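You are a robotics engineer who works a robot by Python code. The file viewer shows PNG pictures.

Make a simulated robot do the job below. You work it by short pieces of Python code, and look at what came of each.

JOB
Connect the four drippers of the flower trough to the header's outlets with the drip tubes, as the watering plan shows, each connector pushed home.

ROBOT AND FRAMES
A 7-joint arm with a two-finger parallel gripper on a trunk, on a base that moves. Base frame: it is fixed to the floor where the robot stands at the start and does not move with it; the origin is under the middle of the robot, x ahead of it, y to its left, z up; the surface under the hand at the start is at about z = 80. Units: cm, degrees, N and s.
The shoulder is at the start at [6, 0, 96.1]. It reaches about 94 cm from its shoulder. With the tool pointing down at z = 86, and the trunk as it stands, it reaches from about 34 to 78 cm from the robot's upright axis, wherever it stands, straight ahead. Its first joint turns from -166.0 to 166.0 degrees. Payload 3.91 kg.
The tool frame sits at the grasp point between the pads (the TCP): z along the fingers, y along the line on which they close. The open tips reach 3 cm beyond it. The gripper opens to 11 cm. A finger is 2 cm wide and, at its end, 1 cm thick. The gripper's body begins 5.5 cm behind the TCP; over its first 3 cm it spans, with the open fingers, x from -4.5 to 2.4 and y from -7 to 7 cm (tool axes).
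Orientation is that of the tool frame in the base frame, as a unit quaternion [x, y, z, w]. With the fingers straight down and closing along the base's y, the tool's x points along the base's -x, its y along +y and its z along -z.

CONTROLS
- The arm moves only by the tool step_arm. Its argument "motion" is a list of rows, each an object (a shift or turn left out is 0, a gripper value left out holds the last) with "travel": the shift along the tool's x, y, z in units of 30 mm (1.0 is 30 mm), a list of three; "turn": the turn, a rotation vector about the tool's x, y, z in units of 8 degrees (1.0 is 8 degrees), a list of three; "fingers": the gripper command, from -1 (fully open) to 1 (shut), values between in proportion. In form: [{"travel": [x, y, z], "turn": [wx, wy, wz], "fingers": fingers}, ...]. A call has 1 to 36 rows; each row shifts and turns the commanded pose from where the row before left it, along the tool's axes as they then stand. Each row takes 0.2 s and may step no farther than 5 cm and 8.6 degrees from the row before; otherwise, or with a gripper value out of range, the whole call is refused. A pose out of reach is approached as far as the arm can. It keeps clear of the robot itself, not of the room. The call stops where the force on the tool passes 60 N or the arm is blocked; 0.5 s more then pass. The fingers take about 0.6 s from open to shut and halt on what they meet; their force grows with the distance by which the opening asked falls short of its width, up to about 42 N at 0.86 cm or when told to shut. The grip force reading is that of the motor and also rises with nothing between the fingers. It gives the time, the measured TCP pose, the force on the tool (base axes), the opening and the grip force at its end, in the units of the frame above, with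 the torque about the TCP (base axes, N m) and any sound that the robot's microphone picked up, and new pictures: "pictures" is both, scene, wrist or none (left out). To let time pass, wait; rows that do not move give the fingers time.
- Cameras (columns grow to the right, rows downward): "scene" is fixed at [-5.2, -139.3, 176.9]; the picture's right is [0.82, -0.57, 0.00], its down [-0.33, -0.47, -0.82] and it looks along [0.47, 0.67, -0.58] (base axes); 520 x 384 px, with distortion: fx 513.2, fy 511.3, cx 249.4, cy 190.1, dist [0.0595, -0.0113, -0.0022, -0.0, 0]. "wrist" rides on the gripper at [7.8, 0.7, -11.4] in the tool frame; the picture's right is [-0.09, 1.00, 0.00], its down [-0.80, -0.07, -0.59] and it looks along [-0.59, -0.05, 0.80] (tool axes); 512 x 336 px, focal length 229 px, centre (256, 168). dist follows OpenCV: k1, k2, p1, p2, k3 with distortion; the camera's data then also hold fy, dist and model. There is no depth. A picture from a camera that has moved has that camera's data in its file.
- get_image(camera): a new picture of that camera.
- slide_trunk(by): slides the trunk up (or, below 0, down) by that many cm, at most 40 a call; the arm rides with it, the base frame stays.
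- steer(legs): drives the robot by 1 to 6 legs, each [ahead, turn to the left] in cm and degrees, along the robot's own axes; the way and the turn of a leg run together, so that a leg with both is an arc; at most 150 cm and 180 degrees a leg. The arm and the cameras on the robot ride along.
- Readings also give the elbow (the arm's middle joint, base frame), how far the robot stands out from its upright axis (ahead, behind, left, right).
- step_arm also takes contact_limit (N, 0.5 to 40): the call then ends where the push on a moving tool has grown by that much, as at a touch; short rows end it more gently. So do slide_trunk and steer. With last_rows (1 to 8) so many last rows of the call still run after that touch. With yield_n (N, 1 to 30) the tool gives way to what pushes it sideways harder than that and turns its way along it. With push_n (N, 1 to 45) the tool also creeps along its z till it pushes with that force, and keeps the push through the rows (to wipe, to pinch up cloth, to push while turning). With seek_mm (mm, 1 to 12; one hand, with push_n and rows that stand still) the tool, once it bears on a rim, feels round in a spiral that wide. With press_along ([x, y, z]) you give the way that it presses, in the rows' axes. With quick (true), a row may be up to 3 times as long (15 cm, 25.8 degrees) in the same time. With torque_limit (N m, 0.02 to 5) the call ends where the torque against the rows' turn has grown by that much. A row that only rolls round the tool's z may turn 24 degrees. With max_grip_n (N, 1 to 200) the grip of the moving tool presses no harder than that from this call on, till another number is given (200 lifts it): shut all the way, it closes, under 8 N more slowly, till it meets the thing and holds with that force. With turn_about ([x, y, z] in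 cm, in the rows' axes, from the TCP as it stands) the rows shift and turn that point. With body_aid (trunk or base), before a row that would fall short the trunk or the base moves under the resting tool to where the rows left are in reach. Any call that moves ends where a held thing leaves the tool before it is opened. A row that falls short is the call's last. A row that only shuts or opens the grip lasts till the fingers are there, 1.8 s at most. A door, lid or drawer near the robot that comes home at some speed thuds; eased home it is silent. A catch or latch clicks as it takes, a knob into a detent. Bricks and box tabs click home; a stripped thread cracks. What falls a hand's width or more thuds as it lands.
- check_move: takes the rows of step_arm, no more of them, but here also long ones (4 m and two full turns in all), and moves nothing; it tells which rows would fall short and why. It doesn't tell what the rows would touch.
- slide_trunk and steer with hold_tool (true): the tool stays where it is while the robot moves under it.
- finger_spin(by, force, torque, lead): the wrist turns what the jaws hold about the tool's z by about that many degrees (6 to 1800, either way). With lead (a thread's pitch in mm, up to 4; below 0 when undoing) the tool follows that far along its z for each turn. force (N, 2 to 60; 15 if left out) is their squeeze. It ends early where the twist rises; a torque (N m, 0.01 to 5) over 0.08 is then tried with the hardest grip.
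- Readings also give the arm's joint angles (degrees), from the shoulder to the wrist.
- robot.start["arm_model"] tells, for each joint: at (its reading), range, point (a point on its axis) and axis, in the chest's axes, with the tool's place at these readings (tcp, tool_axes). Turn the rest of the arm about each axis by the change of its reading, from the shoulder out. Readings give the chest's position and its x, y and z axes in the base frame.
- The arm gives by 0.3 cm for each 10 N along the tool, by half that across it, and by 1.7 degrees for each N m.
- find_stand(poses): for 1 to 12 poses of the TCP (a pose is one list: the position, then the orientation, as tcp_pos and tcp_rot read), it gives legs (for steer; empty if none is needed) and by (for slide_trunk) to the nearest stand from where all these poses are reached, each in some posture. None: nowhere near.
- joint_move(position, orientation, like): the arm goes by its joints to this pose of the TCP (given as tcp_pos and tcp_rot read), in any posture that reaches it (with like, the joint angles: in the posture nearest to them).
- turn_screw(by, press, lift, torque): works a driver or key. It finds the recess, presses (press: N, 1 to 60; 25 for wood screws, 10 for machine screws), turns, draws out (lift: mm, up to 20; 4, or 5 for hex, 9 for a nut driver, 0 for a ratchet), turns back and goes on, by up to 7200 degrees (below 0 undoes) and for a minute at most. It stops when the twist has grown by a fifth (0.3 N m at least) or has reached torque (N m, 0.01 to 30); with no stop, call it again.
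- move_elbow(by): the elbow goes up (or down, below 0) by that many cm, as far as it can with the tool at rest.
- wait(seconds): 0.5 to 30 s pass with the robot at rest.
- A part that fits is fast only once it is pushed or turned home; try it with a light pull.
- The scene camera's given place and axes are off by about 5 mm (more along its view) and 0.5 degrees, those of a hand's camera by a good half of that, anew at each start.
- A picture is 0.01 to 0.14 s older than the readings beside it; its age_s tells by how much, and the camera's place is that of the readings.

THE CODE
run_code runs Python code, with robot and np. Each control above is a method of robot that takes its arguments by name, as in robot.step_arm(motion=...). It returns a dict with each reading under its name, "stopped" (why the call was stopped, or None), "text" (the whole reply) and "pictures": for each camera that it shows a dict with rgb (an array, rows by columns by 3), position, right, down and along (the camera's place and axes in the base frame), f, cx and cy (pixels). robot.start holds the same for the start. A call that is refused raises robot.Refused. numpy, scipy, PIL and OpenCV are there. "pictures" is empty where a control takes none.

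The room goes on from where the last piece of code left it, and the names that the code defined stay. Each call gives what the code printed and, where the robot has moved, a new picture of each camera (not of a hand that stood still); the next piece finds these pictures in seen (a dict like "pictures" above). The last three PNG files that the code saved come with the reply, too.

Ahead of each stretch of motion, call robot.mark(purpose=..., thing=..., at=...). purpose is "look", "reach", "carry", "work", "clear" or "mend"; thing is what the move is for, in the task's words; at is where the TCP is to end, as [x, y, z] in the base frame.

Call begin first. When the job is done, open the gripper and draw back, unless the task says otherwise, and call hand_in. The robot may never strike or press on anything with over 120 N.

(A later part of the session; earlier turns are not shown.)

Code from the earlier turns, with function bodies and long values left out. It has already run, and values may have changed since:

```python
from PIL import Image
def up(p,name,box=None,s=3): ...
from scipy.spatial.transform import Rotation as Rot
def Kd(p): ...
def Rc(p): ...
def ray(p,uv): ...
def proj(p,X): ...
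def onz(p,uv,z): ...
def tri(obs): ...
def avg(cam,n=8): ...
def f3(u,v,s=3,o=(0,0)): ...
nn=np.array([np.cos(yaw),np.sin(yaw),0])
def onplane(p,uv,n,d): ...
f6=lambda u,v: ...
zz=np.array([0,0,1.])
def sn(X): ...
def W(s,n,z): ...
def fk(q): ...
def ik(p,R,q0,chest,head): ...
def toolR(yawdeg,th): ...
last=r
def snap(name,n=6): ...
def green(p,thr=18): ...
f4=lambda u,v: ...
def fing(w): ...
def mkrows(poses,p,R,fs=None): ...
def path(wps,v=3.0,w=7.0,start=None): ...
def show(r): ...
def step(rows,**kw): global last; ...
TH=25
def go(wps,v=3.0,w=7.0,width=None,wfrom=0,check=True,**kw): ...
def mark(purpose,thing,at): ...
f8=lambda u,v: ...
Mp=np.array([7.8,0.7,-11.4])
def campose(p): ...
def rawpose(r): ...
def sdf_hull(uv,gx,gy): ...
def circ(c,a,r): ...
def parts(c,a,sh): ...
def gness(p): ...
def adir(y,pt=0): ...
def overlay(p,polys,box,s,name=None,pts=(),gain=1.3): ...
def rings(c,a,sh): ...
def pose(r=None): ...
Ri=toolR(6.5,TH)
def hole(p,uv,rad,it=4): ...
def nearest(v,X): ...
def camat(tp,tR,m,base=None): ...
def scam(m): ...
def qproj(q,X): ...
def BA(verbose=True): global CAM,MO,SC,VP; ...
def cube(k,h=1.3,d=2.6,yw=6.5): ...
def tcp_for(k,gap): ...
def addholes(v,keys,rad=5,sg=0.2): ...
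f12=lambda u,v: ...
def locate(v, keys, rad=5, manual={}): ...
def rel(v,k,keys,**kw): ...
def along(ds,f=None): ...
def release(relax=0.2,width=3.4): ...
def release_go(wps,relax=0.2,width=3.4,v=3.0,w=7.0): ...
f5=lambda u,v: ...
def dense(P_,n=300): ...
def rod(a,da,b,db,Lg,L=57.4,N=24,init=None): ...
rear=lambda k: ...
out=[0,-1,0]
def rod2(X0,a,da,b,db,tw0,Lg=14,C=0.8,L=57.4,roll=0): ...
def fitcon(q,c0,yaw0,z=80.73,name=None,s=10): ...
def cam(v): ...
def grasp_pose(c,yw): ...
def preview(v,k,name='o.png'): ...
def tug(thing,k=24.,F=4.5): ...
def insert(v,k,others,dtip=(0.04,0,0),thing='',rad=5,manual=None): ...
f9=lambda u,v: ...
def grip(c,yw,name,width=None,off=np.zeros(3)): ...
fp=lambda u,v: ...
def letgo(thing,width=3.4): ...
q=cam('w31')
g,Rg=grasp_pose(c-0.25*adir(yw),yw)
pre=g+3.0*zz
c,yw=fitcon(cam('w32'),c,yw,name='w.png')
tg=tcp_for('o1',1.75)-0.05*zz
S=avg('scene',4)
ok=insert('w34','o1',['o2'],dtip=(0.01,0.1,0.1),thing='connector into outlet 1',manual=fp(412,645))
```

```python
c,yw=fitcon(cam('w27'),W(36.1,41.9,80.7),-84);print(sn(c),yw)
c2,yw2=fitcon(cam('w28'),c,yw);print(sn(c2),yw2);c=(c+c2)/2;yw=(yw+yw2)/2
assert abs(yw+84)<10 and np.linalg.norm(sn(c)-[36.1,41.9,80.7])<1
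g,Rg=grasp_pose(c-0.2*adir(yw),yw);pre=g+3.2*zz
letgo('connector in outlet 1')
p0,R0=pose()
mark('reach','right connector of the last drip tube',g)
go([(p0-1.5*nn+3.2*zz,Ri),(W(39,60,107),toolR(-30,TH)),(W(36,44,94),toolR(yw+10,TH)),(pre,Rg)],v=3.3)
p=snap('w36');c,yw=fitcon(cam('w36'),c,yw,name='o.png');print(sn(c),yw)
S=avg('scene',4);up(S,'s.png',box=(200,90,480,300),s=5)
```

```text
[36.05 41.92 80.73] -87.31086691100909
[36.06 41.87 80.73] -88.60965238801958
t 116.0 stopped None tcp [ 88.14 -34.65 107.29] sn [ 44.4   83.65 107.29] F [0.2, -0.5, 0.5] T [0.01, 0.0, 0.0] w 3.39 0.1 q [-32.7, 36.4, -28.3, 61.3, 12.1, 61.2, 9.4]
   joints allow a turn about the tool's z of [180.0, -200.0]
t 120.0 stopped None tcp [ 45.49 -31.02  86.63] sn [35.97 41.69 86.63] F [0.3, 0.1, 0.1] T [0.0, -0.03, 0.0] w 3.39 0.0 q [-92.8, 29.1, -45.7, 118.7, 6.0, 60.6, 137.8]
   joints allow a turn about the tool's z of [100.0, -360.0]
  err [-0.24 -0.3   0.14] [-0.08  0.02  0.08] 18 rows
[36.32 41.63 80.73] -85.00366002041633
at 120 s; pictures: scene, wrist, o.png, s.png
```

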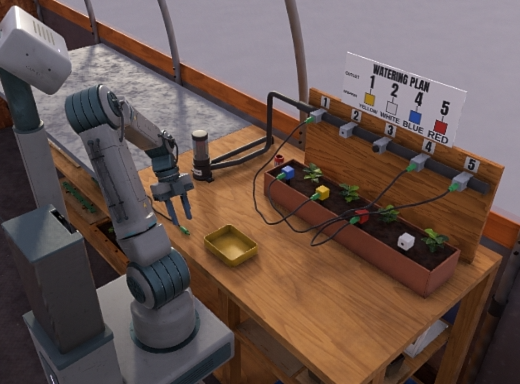

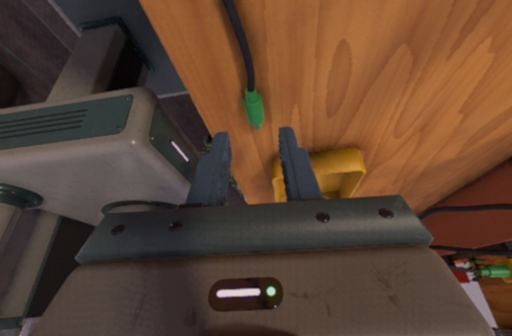

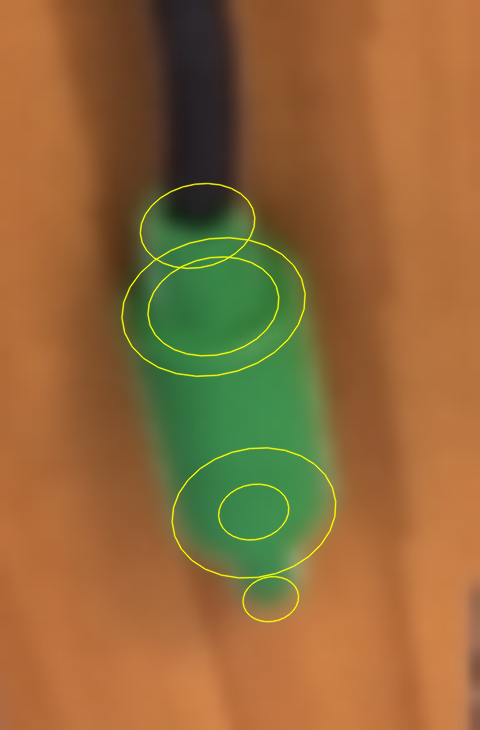

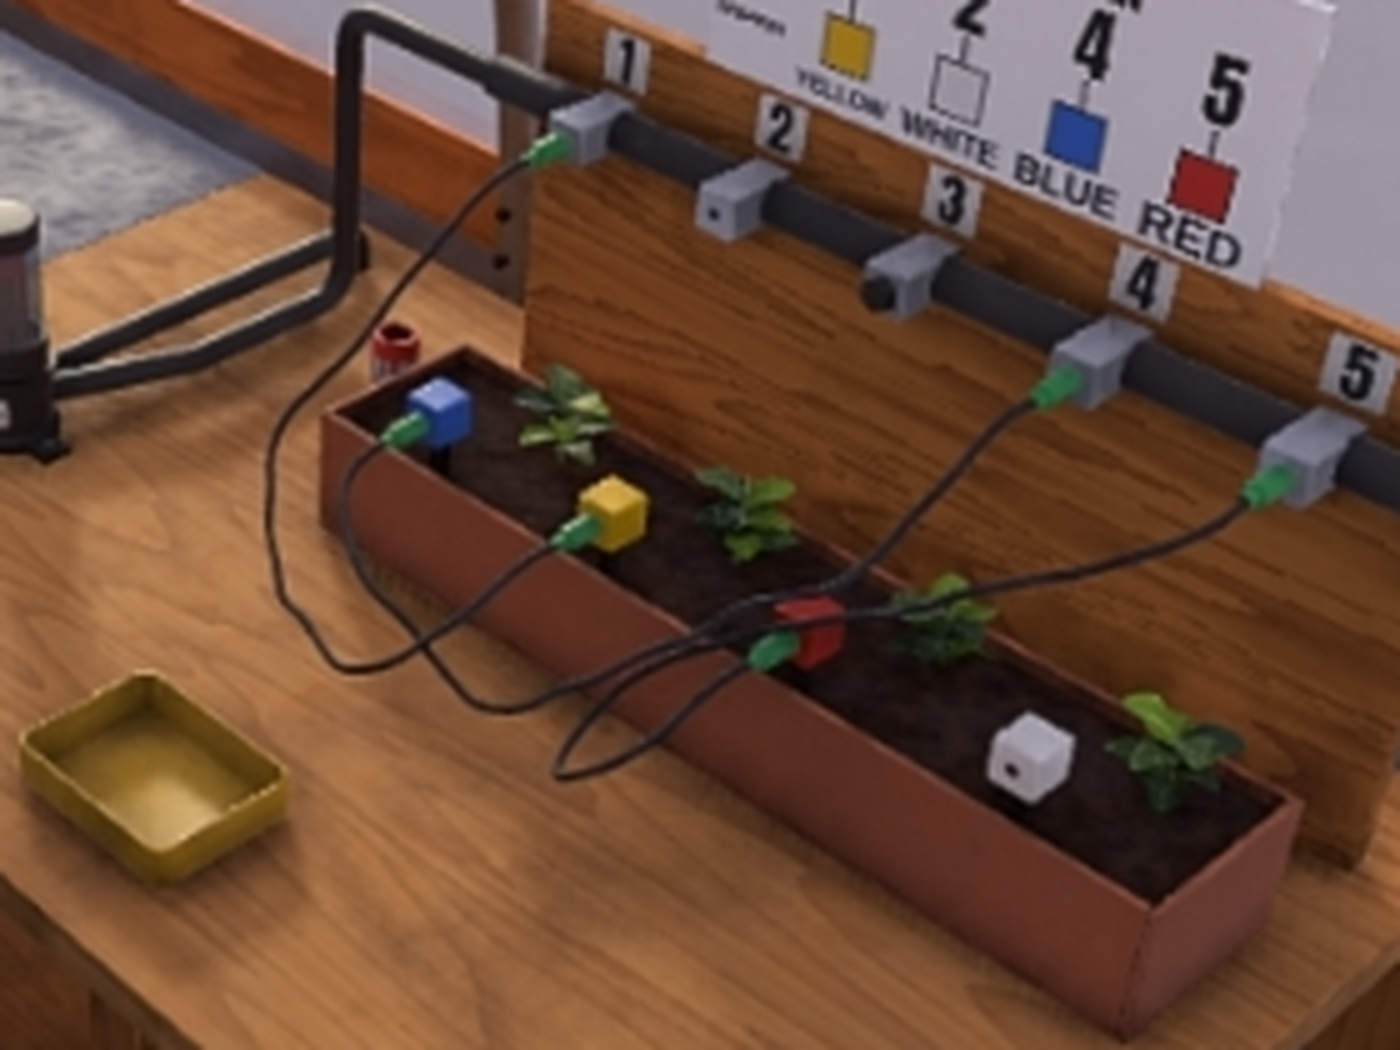

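```python
grip(c,yw,'w37',off=-0.05*adir(yw));Image.open('o.png').save('w.png')
assert 1.1<last['gripper_width']<1.35 and pose()[0][2]<83.5
tg=tcp_for('o2',1.85)-0.08*zz
mark('carry','connector to outlet 2',tg)
go([(W(39,43,91),toolR(-80,TH)),(W(51,48.5,103),toolR(-62,TH)),(W(58.5,61,109.5),toolR(-30,TH)),(W(57.3,76,111),toolR(0,TH)),(tg,Ri)],v=2.7)
p=snap('w38');preview('w38','o2')
S=avg('scene',4);up(S,'s.png',box=(110,70,430,280),s=5)
```

```text
t 121.9 stopped None tcp [ 45.52 -30.72  83.19] sn [35.68 41.75 83.19] F [-0.7, 1.1, -0.3] T [0.01, -0.03, -0.03] w 3.39 0.0 q [-90.8, 32.9, -42.9, 119.8, 7.9, 55.3, 135.2]
   joints allow a turn about the tool's z of [100.0, -360.0]
t 122.5 stopped None tcp [ 45.51 -30.71  83.18] sn [35.66 41.74 83.18] F [0.3, 0.4, 0.1] T [-0.01, 0.02, -0.02] w 1.2 41.6 q [-90.8, 32.9, -42.9, 119.8, 7.9, 55.3, 135.2]
   mean force [-0.23, 0.05, 0.08]
   joints allow a turn about the tool's z of [100.0, -360.0]
at [35.56 41.77 83.17] wanted [35.88 41.64 83.5 ]
t 127.8 stopped None tcp [ 86.48 -47.08 107.43] sn [ 56.57  80.59 107.43] F [-0.4, 0.0, 0.0] T [-0.01, -0.02, 0.0] w 1.2 41.9 q [-144.0, -45.1, -101.3, 77.2, -59.3, 71.2, 39.4]
   joints allow a turn about the tool's z of [150.0, -210.0]
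  err [-0.04 -0.02  0.07] [ 0.39 -0.13  0.13] 24 rows
at 128 s; pictures: scene, wrist, w.png, o.png, s.png
```

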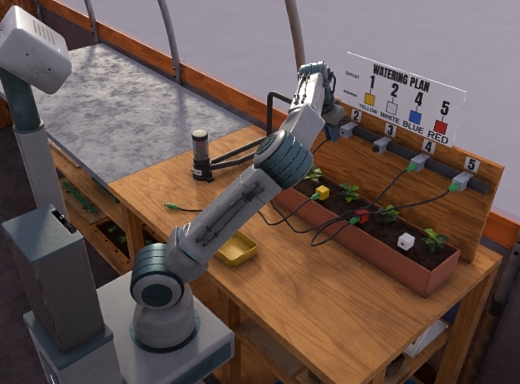

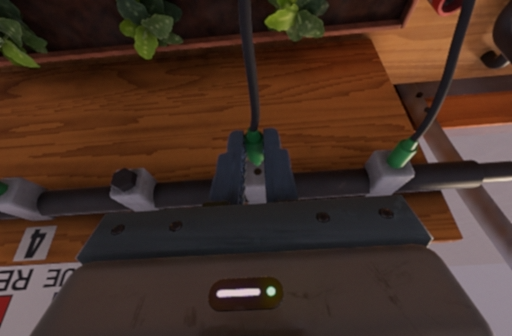

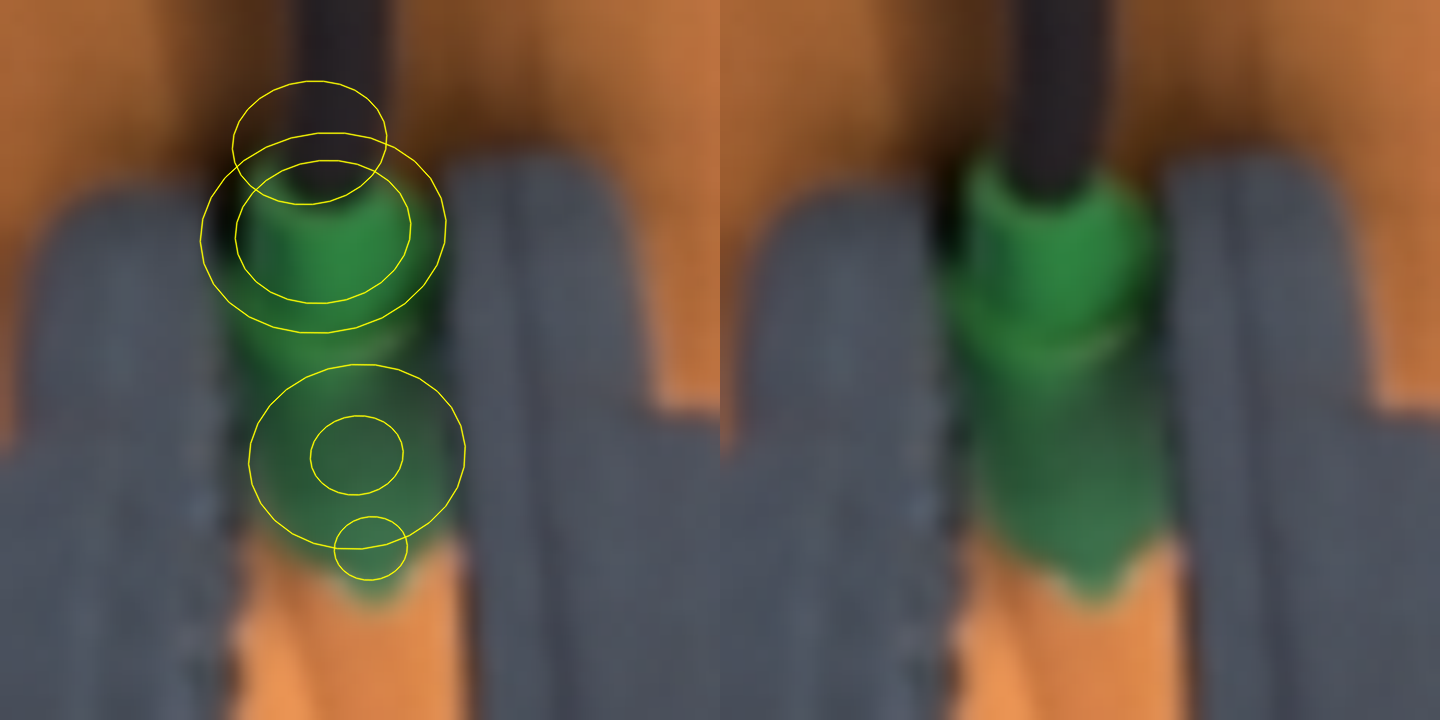

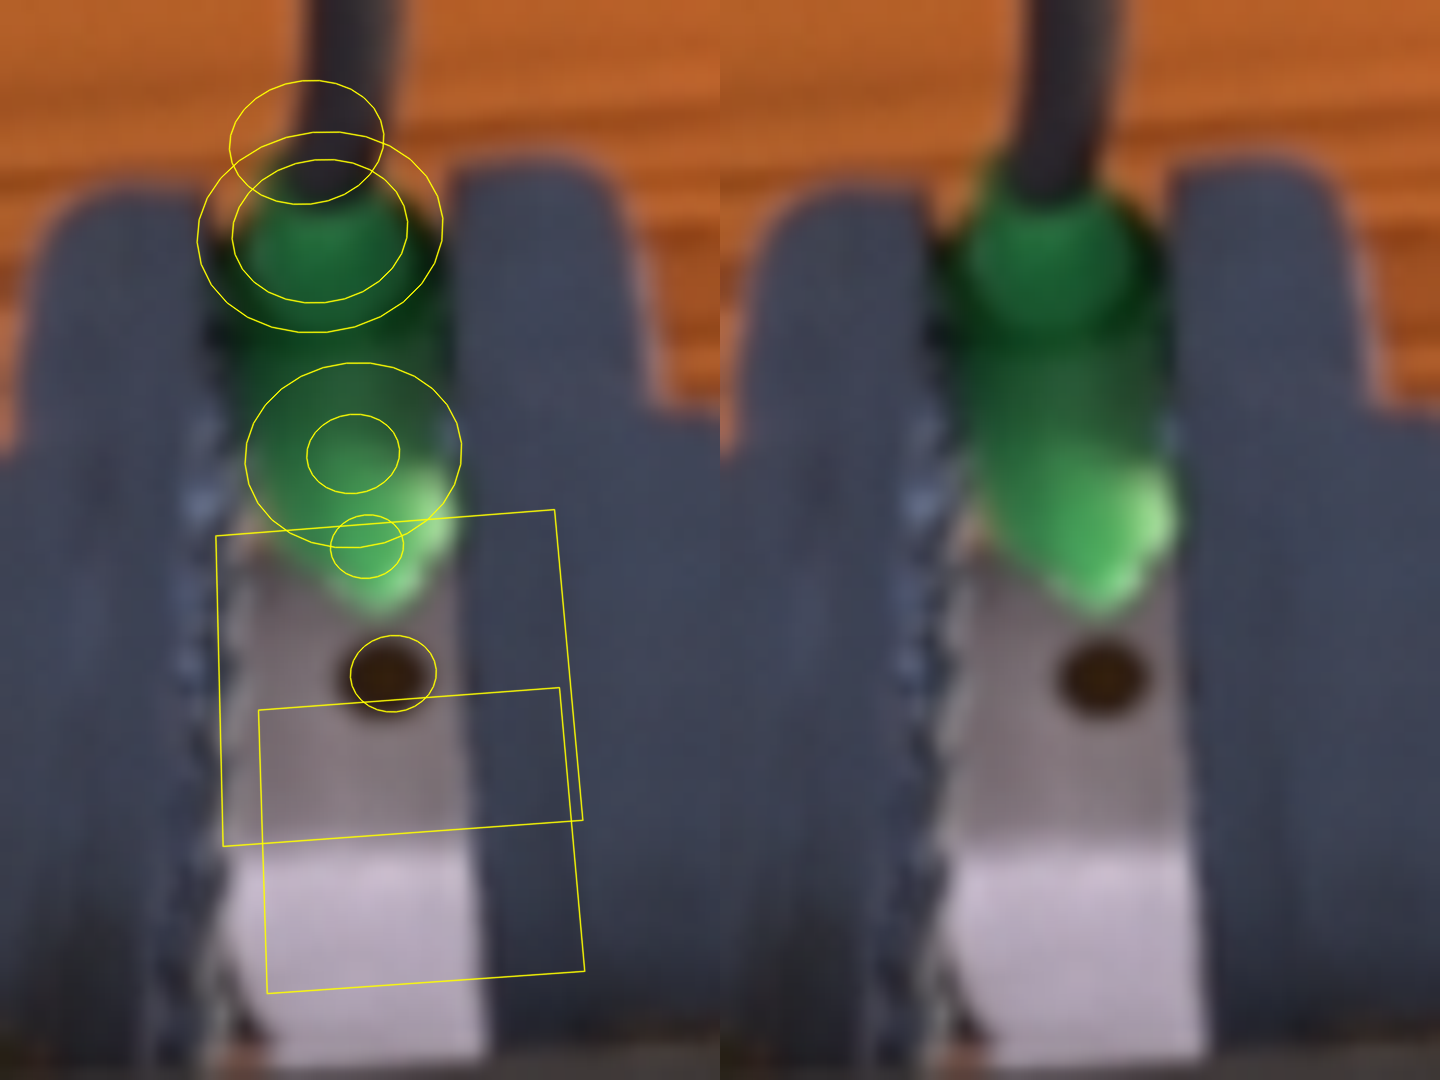

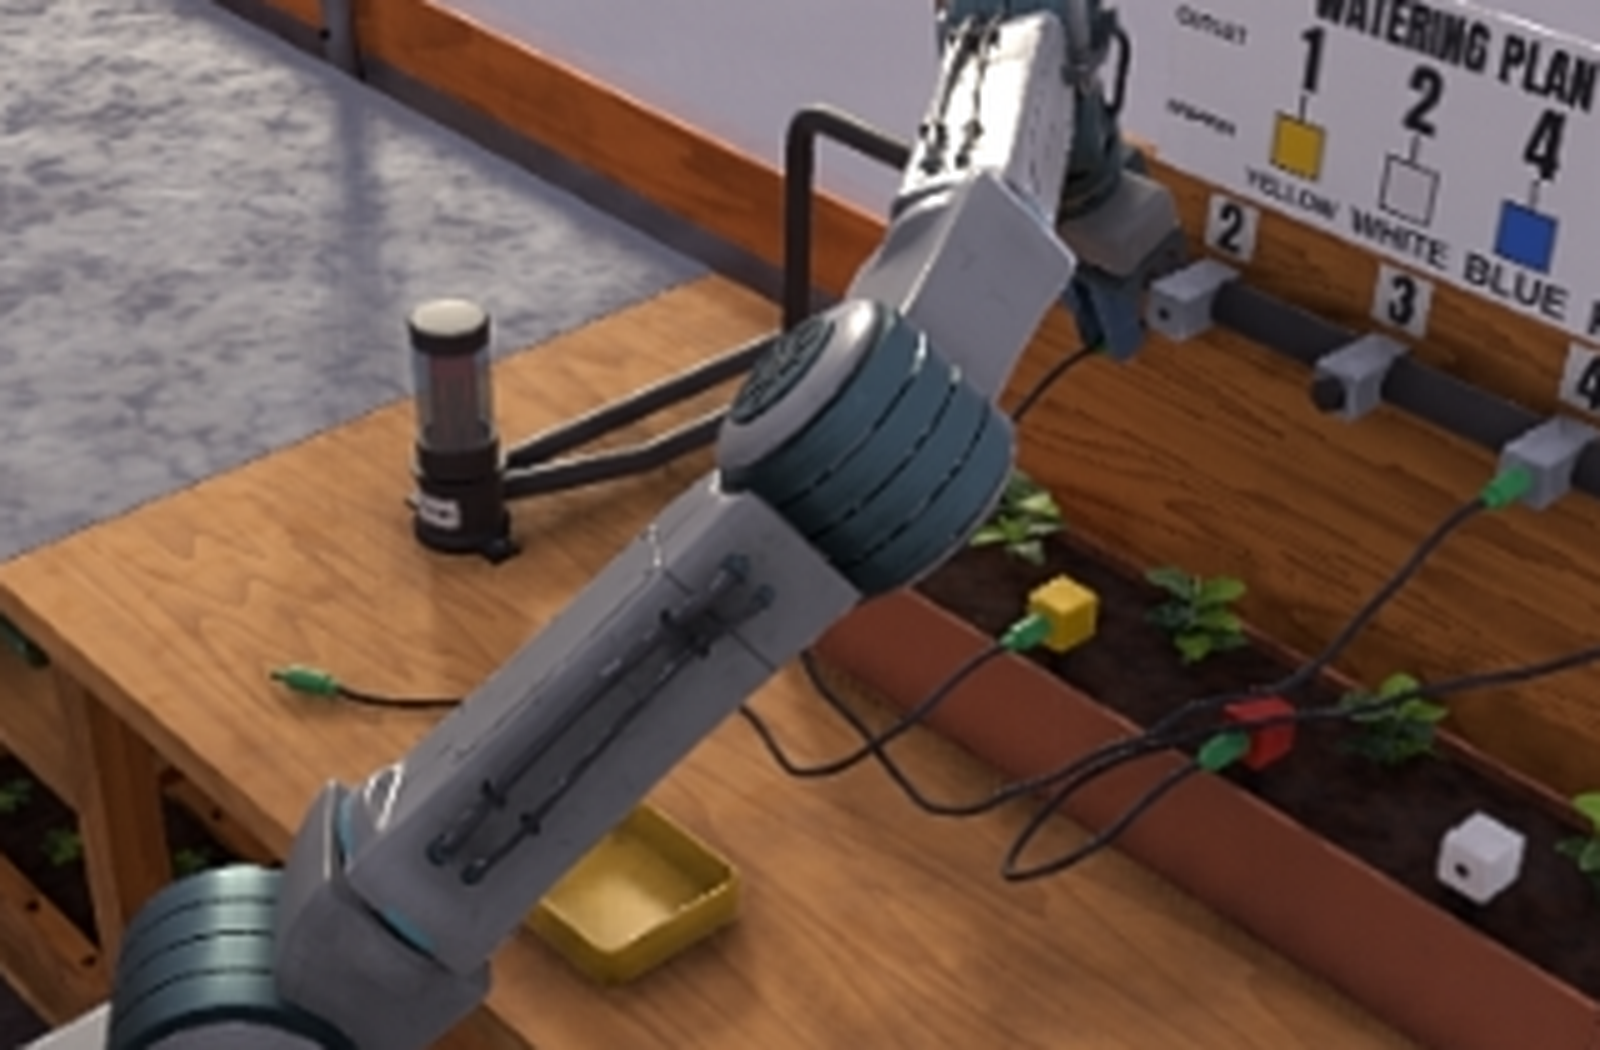

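```python
print(last['elbow'],robot.check_move(motion=along([1,1,1,0.6]))['text'])
ok=insert('w38','o2',[],dtip=(-0.01,0.3,0.13),thing='connector into outlet 2',manual=fp(383,679));print(ok)
p=snap('w39');preview('w39','o2')
if ok=='snap' and (last['stopped'] or -np.array(last['wrist_force'])@nn>9): tug('connector in outlet 2',k=20)
S=avg('scene',8);Sq=dict(CAM['S']);Sq['rgb']=S['rgb'];print(last['elbow'])
up(S,'s.png',box=(140,170,260,250),s=10)
```

```text
[50.8, -70.47, 122.25] every row is in reach
hole - tip [ 0.09  1.6  -0.1 ]
t 131.5 stopped stopped in row 14: the force on the tool changed by as much as was asked; the commanded pose now lies on the row's line, as far along as the tool got tcp [ 89.42 -46.86 107.48] sn [ 56.68  83.54 107.48] F [-5.9, 0.4, 1.3] T [0.01, 0.11, -0.03] w 1.2 41.9 q [-149.4, -48.3, -103.9, 68.6, -60.5, 74.2, 35.8]
   joints allow a turn about the tool's z of [150.0, -210.0]
   heard snap
   stopped in row 14 the force on the tool changed by as much as was asked; the commanded pose now lies on the row's line, as far along as the tool got
depth [-0.04  1.3   0.09]
snap
t 132.3 stopped None tcp [ 89.24 -46.82 107.36] sn [ 56.62  83.37 107.36] F [4.9, 1.5, 3.8] T [0.09, -0.22, 0.02] w 1.2 42.7 q [-148.2, -47.7, -103.5, 70.6, -61.0, 72.3, 36.7]
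   mean force [4.03, 2.58, 4.04]
   joints allow a turn about the tool's z of [150.0, -210.0]
pull 4.3 moved -0.04
[52.59, -68.82, 121.26]
at 132 s; pictures: scene, wrist, o.png, s.png
```

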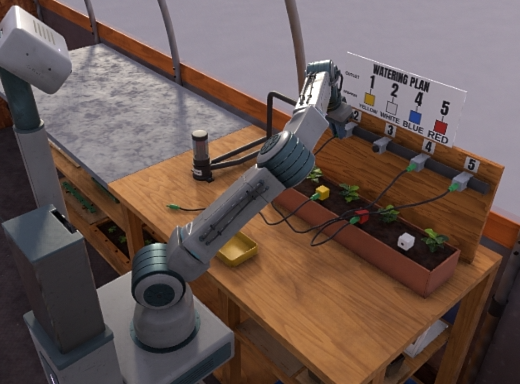

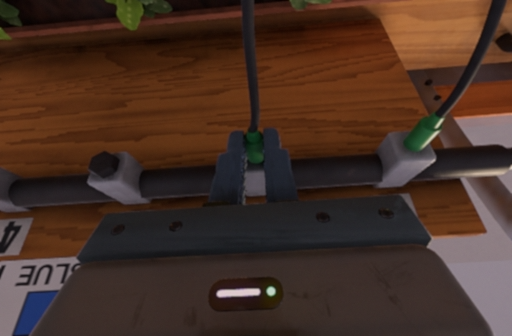

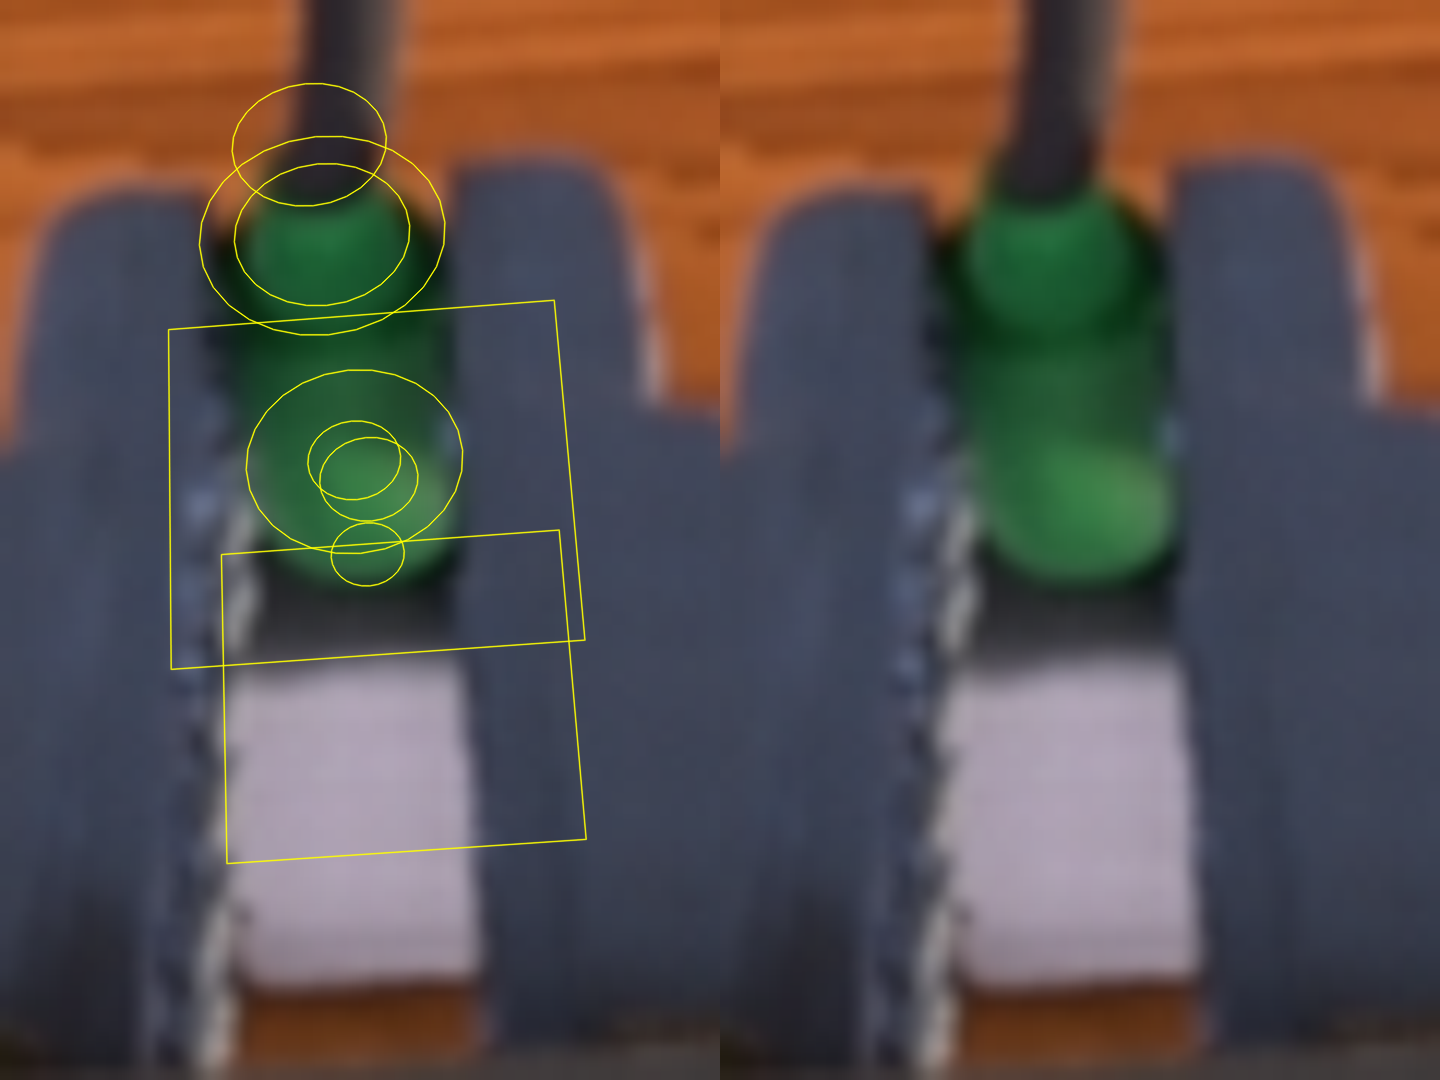

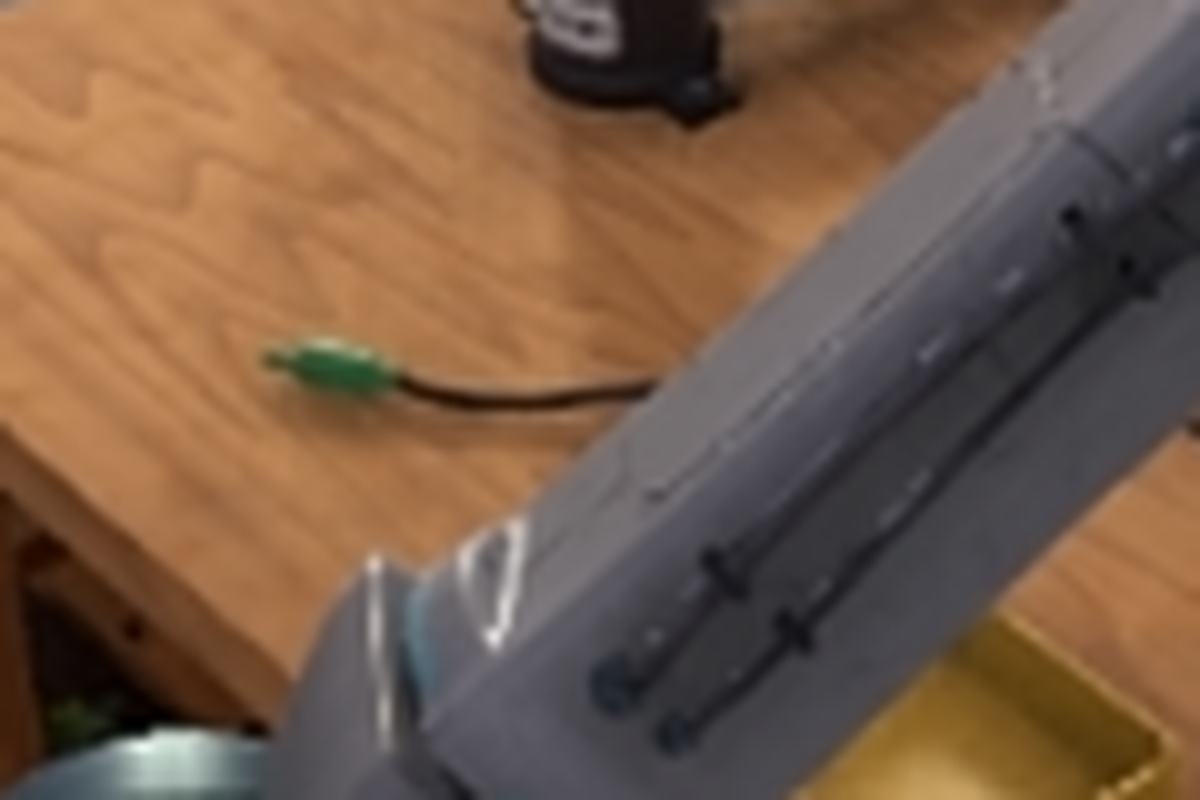

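```python
f10=lambda u,v:f3(u,v,10,(140,170))
a=onz(Sq,f10(400,380),80.75);b=onz(Sq,f10(265,357),80.75);yw=np.degrees(np.arctan2(*(b-a)[[1,0]]));print(sn(a),sn(b),yw,np.linalg.norm(a-b))
c=a+0.8*adir(yw);g,Rg=grasp_pose(c,yw)
chest=np.array(last['chest position']);head=6.57;Rb=Rot.from_euler('z',head,degrees=True).as_matrix()
qn=np.array(last['joint angles']);print(sn(chest+Rb@fk(qn)[0]))
qs,e=ik(W(55,76,114),Ri,qn,chest,head);print(qs,e)
qe,e=ik(g+16*zz-2*adir(yw),Rg,np.array([-45,17,0,111,25,33,-90.]),chest,head);print(qe,e)
for t in np.linspace(0,1,11):
    p_,R_,pts=fk(qs+t*(qe-qs));print(round(t,1),sn(chest+Rb@p_).round(0),sn(Rb@R_[:,2]),'elbow',sn(chest+Rb@pts[3]).round(0),'cam',sn(chest+Rb@(p_+R_@Mp)).round(0))
print(ik(g,Rg,qe,chest,head))
p0,R0=pose()
print(robot.check_move(motion=mkrows(path([(p0-1.5*nn+3.2*zz,Ri),(W(40,60,110),toolR(60,TH)),(g+12*zz,toolR(yw-10,TH)),(g,Rg)],v=3.3),p0,R0))['text'])
```

```text
[27.43 47.04 80.75] [23.64 44.58 80.75] 129.4887663846407 4.522414719888204
[ 56.79  83.45 107.41]
[-140.81  -38.37  -95.48   77.61  -54.25   76.89   39.86] 0.000275148699106284
[ -38.26   12.     -0.43  108.87   29.1    60.28 -100.  ] 0.00046166340903385953
0.0 [ 55.  76. 114.] [ 0.    0.42 -0.91] elbow [ 75.  39. 126.] cam [ 54.  64. 121.]
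0.1 [ 54.  71. 119.] [-0.1   0.45 -0.89] elbow [ 76.  34. 128.] cam [ 56.  59. 126.]
0.2 [ 52.  67. 123.] [-0.18  0.46 -0.87] elbow [ 76.  30. 130.] cam [ 57.  55. 129.]
0.3 [ 49.  62. 125.] [-0.23  0.46 -0.86] elbow [ 74.  26. 132.] cam [ 56.  52. 130.]
0.4 [ 45.  58. 125.] [-0.25  0.43 -0.87] elbow [ 72.  23. 133.] cam [ 54.  49. 131.]
0.5 [ 41.  55. 123.] [-0.27  0.37 -0.89] elbow [ 69.  21. 134.] cam [ 51.  48. 130.]
0.6 [ 37.  52. 119.] [-0.27  0.29 -0.92] elbow [ 66.  20. 134.] cam [ 48.  48. 127.]
0.7 [ 34.  51. 115.] [-0.27  0.18 -0.95] elbow [ 62.  20. 134.] cam [ 45.  49. 123.]
0.8 [ 31.  50. 109.] [-0.28  0.05 -0.96] elbow [ 59.  22. 134.] cam [ 42.  51. 118.]
0.9 [ 30.  49. 104.] [-0.3  -0.09 -0.95] elbow [ 57.  24. 133.] cam [ 40.  52. 112.]
1.0 [29. 48. 99.] [-0.35 -0.23 -0.91] elbow [ 56.  27. 133.] cam [ 39.  54. 106.]
(array([ -36.47,   27.05,    4.82,  117.98,   38.5 ,   38.03, -113.57]), np.float64(0.0007598402790449726))
every row is in reach
at 132 s; pictures: scene, wrist
```

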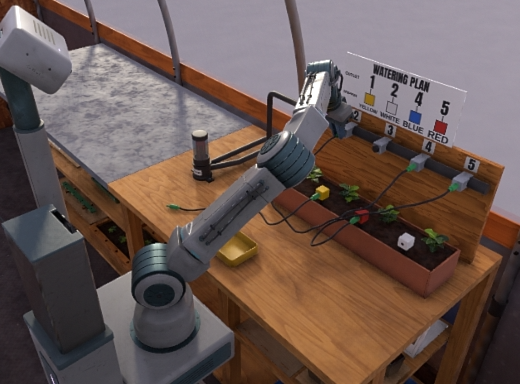

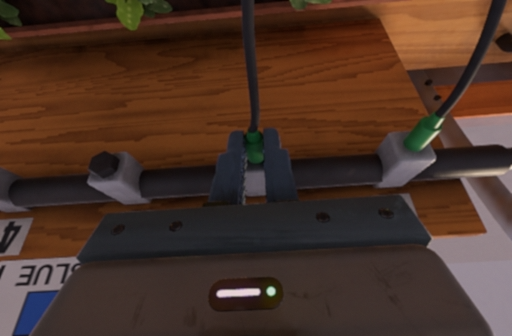

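```python
letgo('connector in outlet 2')
p0,R0=pose();tg=p0-3*nn+5*zz
mark('clear','connector in outlet 2',tg);go([(tg,Ri)],v=2.5)
pre=g+11*zz-1.5*adir(yw);qe,e=ik(pre,Rg,qe,chest,head)
mark('reach','free connector of the outlet 2 tube',g)
last=robot.joint_move(position=pre.tolist(),orientation=Rot.from_matrix(Rg).as_quat().tolist(),like=qe.tolist());show(last)
p=snap('w40');c,yw=fitcon(cam('w40'),c,yw,name='o.png');print(sn(c),yw);up(p,'w.png',s=2)
S=avg('scene',4);up(S,'s.png',box=(150,90,480,300),s=5)
```

```text
t 132.9 stopped None tcp [ 89.19 -46.9  107.37] sn [ 56.7   83.31 107.37] F [0.5, -0.9, 0.1] T [-0.01, -0.01, -0.01] w 3.44 0.0 q [-148.5, -47.8, -103.5, 70.1, -60.7, 73.0, 36.4]
   joints allow a turn about the tool's z of [150.0, -210.0]
t 134.0 stopped None tcp [ 86.25 -46.99 112.44] sn [ 56.45  80.38 112.44] F [0.2, 0.3, 0.4] T [0.01, 0.0, 0.02] w 3.44 0.1 q [-146.0, -43.0, -100.1, 70.0, -57.1, 77.2, 36.0]
   joints allow a turn about the tool's z of [150.0, -210.0]
  err [0.08 0.23 0.22] [ 0.15 -0.06 -0.2 ] 3 rows
t 138.3 stopped None tcp [ 50.46 -22.7   94.3 ] sn [28.27 47.57 94.3 ] F [0.7, -0.7, -0.3] T [0.0, -0.03, 0.02] w 3.44 0.1 q [-38.3, 15.7, 0.2, 112.7, 31.2, 53.6, -103.7]
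[26.49 46.55 80.73] 128.7265197844908
at 138 s; pictures: scene, wrist, o.png, w.png, s.png
```

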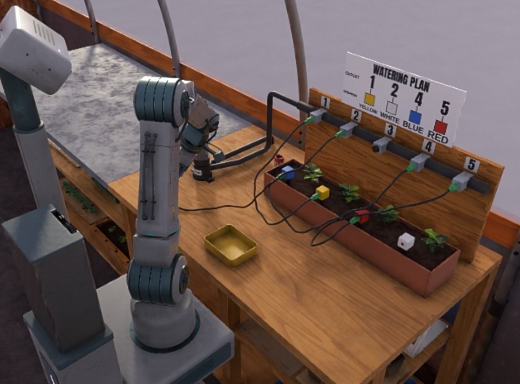

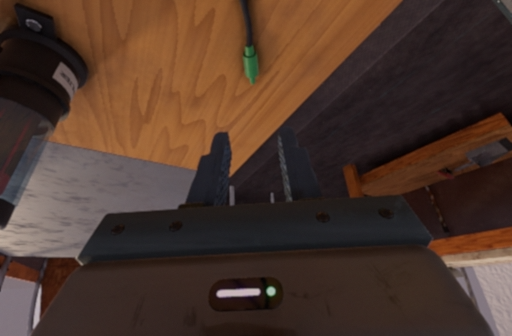

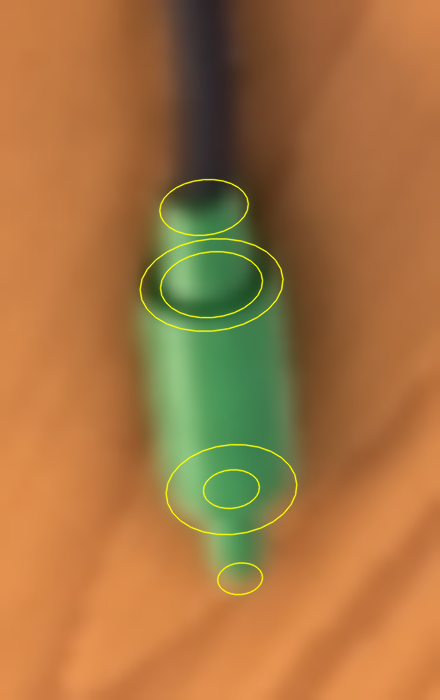

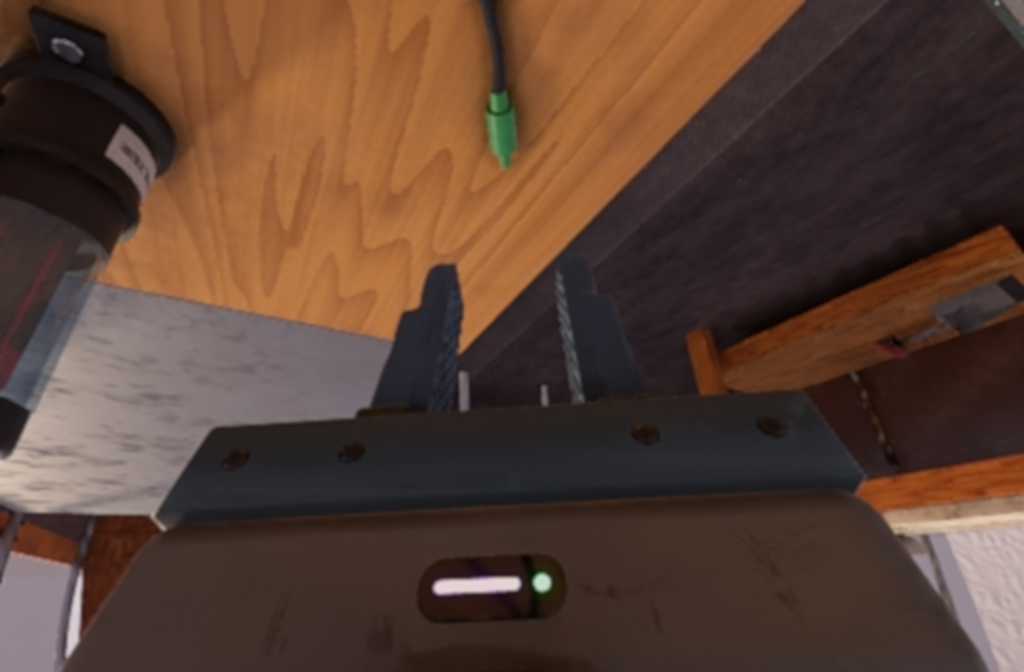

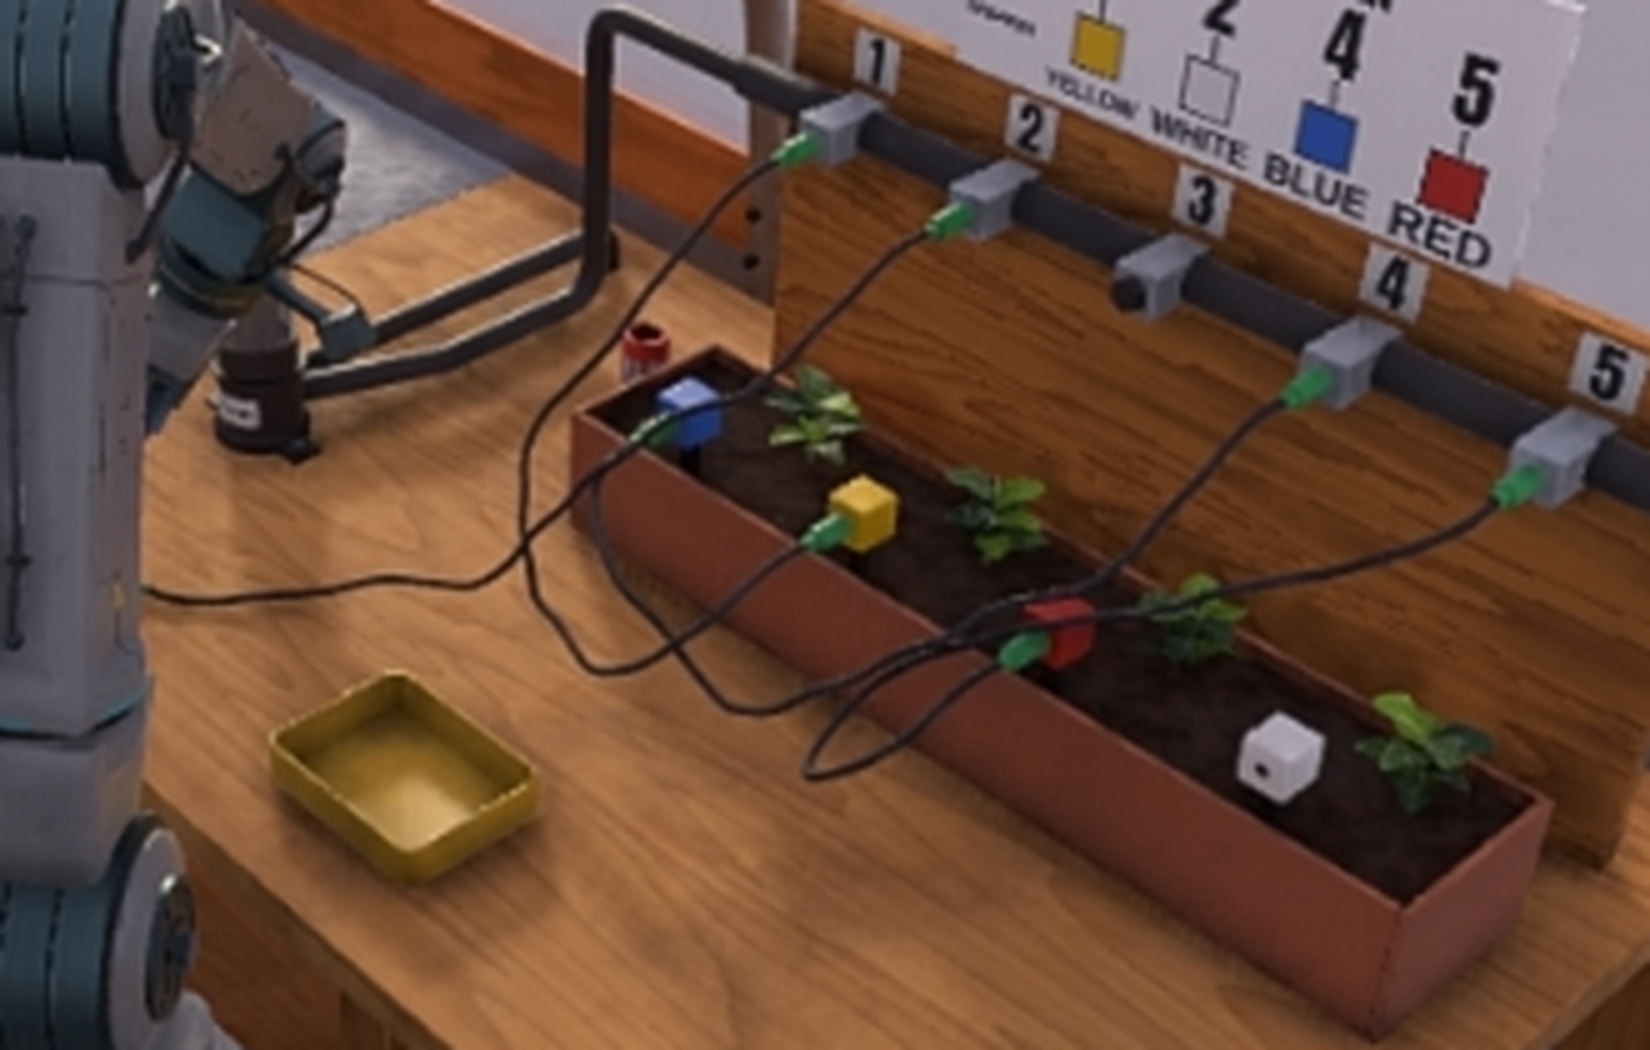

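```python
g,Rg=grasp_pose(c-0.2*adir(yw),yw);pre=g+3.0*zz
go([(pre,Rg)],v=2.5)
p=snap('w41');c,yw=fitcon(cam('w41'),c,yw,name='w.png');print(sn(c),yw)
assert abs(yw-129)<8 and np.linalg.norm(c[:2]-g[:2])<1
grip(c,yw,'w42',off=-0.03*adir(yw))
def endof(s,n,z,y): d=-sn(adir(y));return np.array([s,n,z-2.55])+0.6*d,d
WP=[(26.8,46.7,83.3,129),(30,48,93,122),(42,52,110,95),(62,55,119,55),(84,57,113,15),(90,61,103,6.5),(89.8,66,95,6.5)]
for C_ in (0.9,1.4):
    b,db=endof(*WP[0]);X=rod(rear('o2'),out,b,db,14);tw=0
    for i in range(1,len(WP)):
        for t in (0.34,0.67,1):
            b,db=endof(*((1-t)*np.array(WP[i-1])+t*np.array(WP[i])))
            X=X+np.linspace(0,1,len(X))[:,None]*(b-X[-1]);X,tw=rod2(X,rear('o2'),out,b,db,tw,C=C_)
        print(C_,WP[i],round(np.degrees(tw)),X[::3].round(0).astype(int).tolist())
```

```text
t 139.5 stopped None tcp [ 49.44 -21.33  86.45] sn [26.79 46.71 86.45] F [0.1, -0.1, 1.2] T [0.02, 0.01, -0.01] w 3.44 0.0 q [-37.6, 23.3, 3.5, 117.1, 36.4, 41.6, -109.7]
   joints allow a turn about the tool's z of [300.0, -150.0]
  err [-0.07  0.15  0.15] [ 0.15 -0.36  0.24] 4 rows
[26.17 46.4  80.73] 128.40179760299975
t 141.6 stopped None tcp [ 49.29 -21.16  83.11] sn [26.6  46.58 83.11] F [-0.8, -0.5, 1.3] T [0.03, 0.01, 0.0] w 3.41 0.0 q [-36.2, 27.2, 5.2, 118.0, 39.2, 37.5, -112.8]
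   joints allow a turn about the tool's z of [310.0, -150.0]
t 142.2 stopped None tcp [ 49.31 -21.16  83.11] sn [26.61 46.6  83.11] F [0.5, 0.1, 1.3] T [-0.02, -0.01, -0.02] w 1.2 42.1 q [-36.2, 27.2, 5.3, 118.0, 39.2, 37.5, -112.8]
   mean force [0.19, 0.13, 0.95]
   joints allow a turn about the tool's z of [310.0, -150.0]
at [26.53 46.71 83.14] wanted [26.52 46.63 83.5 ]
0.9 (30, 48, 93, 122) 28 [[57, 83, 105], [57, 77, 102], [57, 72, 97], [56, 68, 91], [53, 63, 86], [48, 58, 85], [43, 54, 86], [37, 51, 89], [31, 48, 90]]
0.9 (42, 52, 110, 95) -46 [[57, 83, 105], [58, 77, 102], [60, 72, 97], [61, 66, 93], [61, 60, 91], [58, 54, 94], [54, 51, 100], [49, 51, 105], [43, 52, 107]]
0.9 (62, 55, 119, 55) -142 [[57, 83, 105], [58, 76, 103], [61, 71, 100], [65, 66, 97], [69, 59, 97], [71, 54, 101], [71, 51, 107], [68, 51, 113], [62, 55, 116]]
0.9 (84, 57, 113, 15) -250 [[57, 83, 105], [59, 77, 103], [63, 71, 100], [67, 66, 97], [72, 61, 96], [77, 56, 96], [81, 52, 100], [84, 51, 106], [84, 56, 110]]
0.9 (90, 61, 103, 6.5) -303 [[57, 83, 105], [59, 77, 103], [63, 72, 99], [67, 68, 95], [72, 64, 92], [77, 59, 90], [83, 55, 92], [88, 55, 97], [90, 60, 100]]
0.9 (89.8, 66, 95, 6.5) -327 [[57, 83, 105], [59, 77, 102], [62, 73, 97], [66, 70, 92], [70, 66, 88], [76, 62, 85], [82, 59, 86], [87, 60, 90], [90, 65, 92]]
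1.4 (30, 48, 93, 122) 27 [[57, 83, 105], [57, 77, 102], [57, 72, 97], [56, 68, 91], [53, 63, 86], [48, 58, 84], [43, 54, 86], [37, 51, 89], [31, 48, 90]]
1.4 (42, 52, 110, 95) -42 [[57, 83, 105], [58, 77, 102], [60, 72, 98], [61, 66, 93], [61, 60, 91], [58, 54, 94], [54, 51, 100], [49, 51, 105], [43, 52, 107]]
1.4 (62, 55, 119, 55) -132 [[57, 83, 105], [59, 77, 103], [62, 71, 100], [67, 66, 98], [70, 60, 98], [72, 54, 101], [71, 51, 107], [68, 51, 114], [62, 55, 116]]
1.4 (84, 57, 113, 15) -221 [[57, 83, 105], [59, 77, 104], [64, 72, 101], [69, 68, 98], [74, 63, 96], [79, 58, 96], [83, 53, 100], [85, 52, 106], [84, 56, 110]]
1.4 (90, 61, 103, 6.5) -271 [[57, 83, 105], [59, 77, 103], [64, 73, 100], [69, 70, 95], [74, 66, 92], [79, 62, 90], [85, 57, 91], [89, 55, 96], [90, 60, 100]]
1.4 (89.8, 66, 95, 6.5) -287 [[57, 83, 105], [60, 77, 103], [64, 74, 98], [69, 72, 93], [73, 70, 88], [78, 66, 84], [83, 62, 84], [88, 60, 89], [90, 65, 92]]
at 142 s; pictures: scene, wrist, w.png, o.png
```

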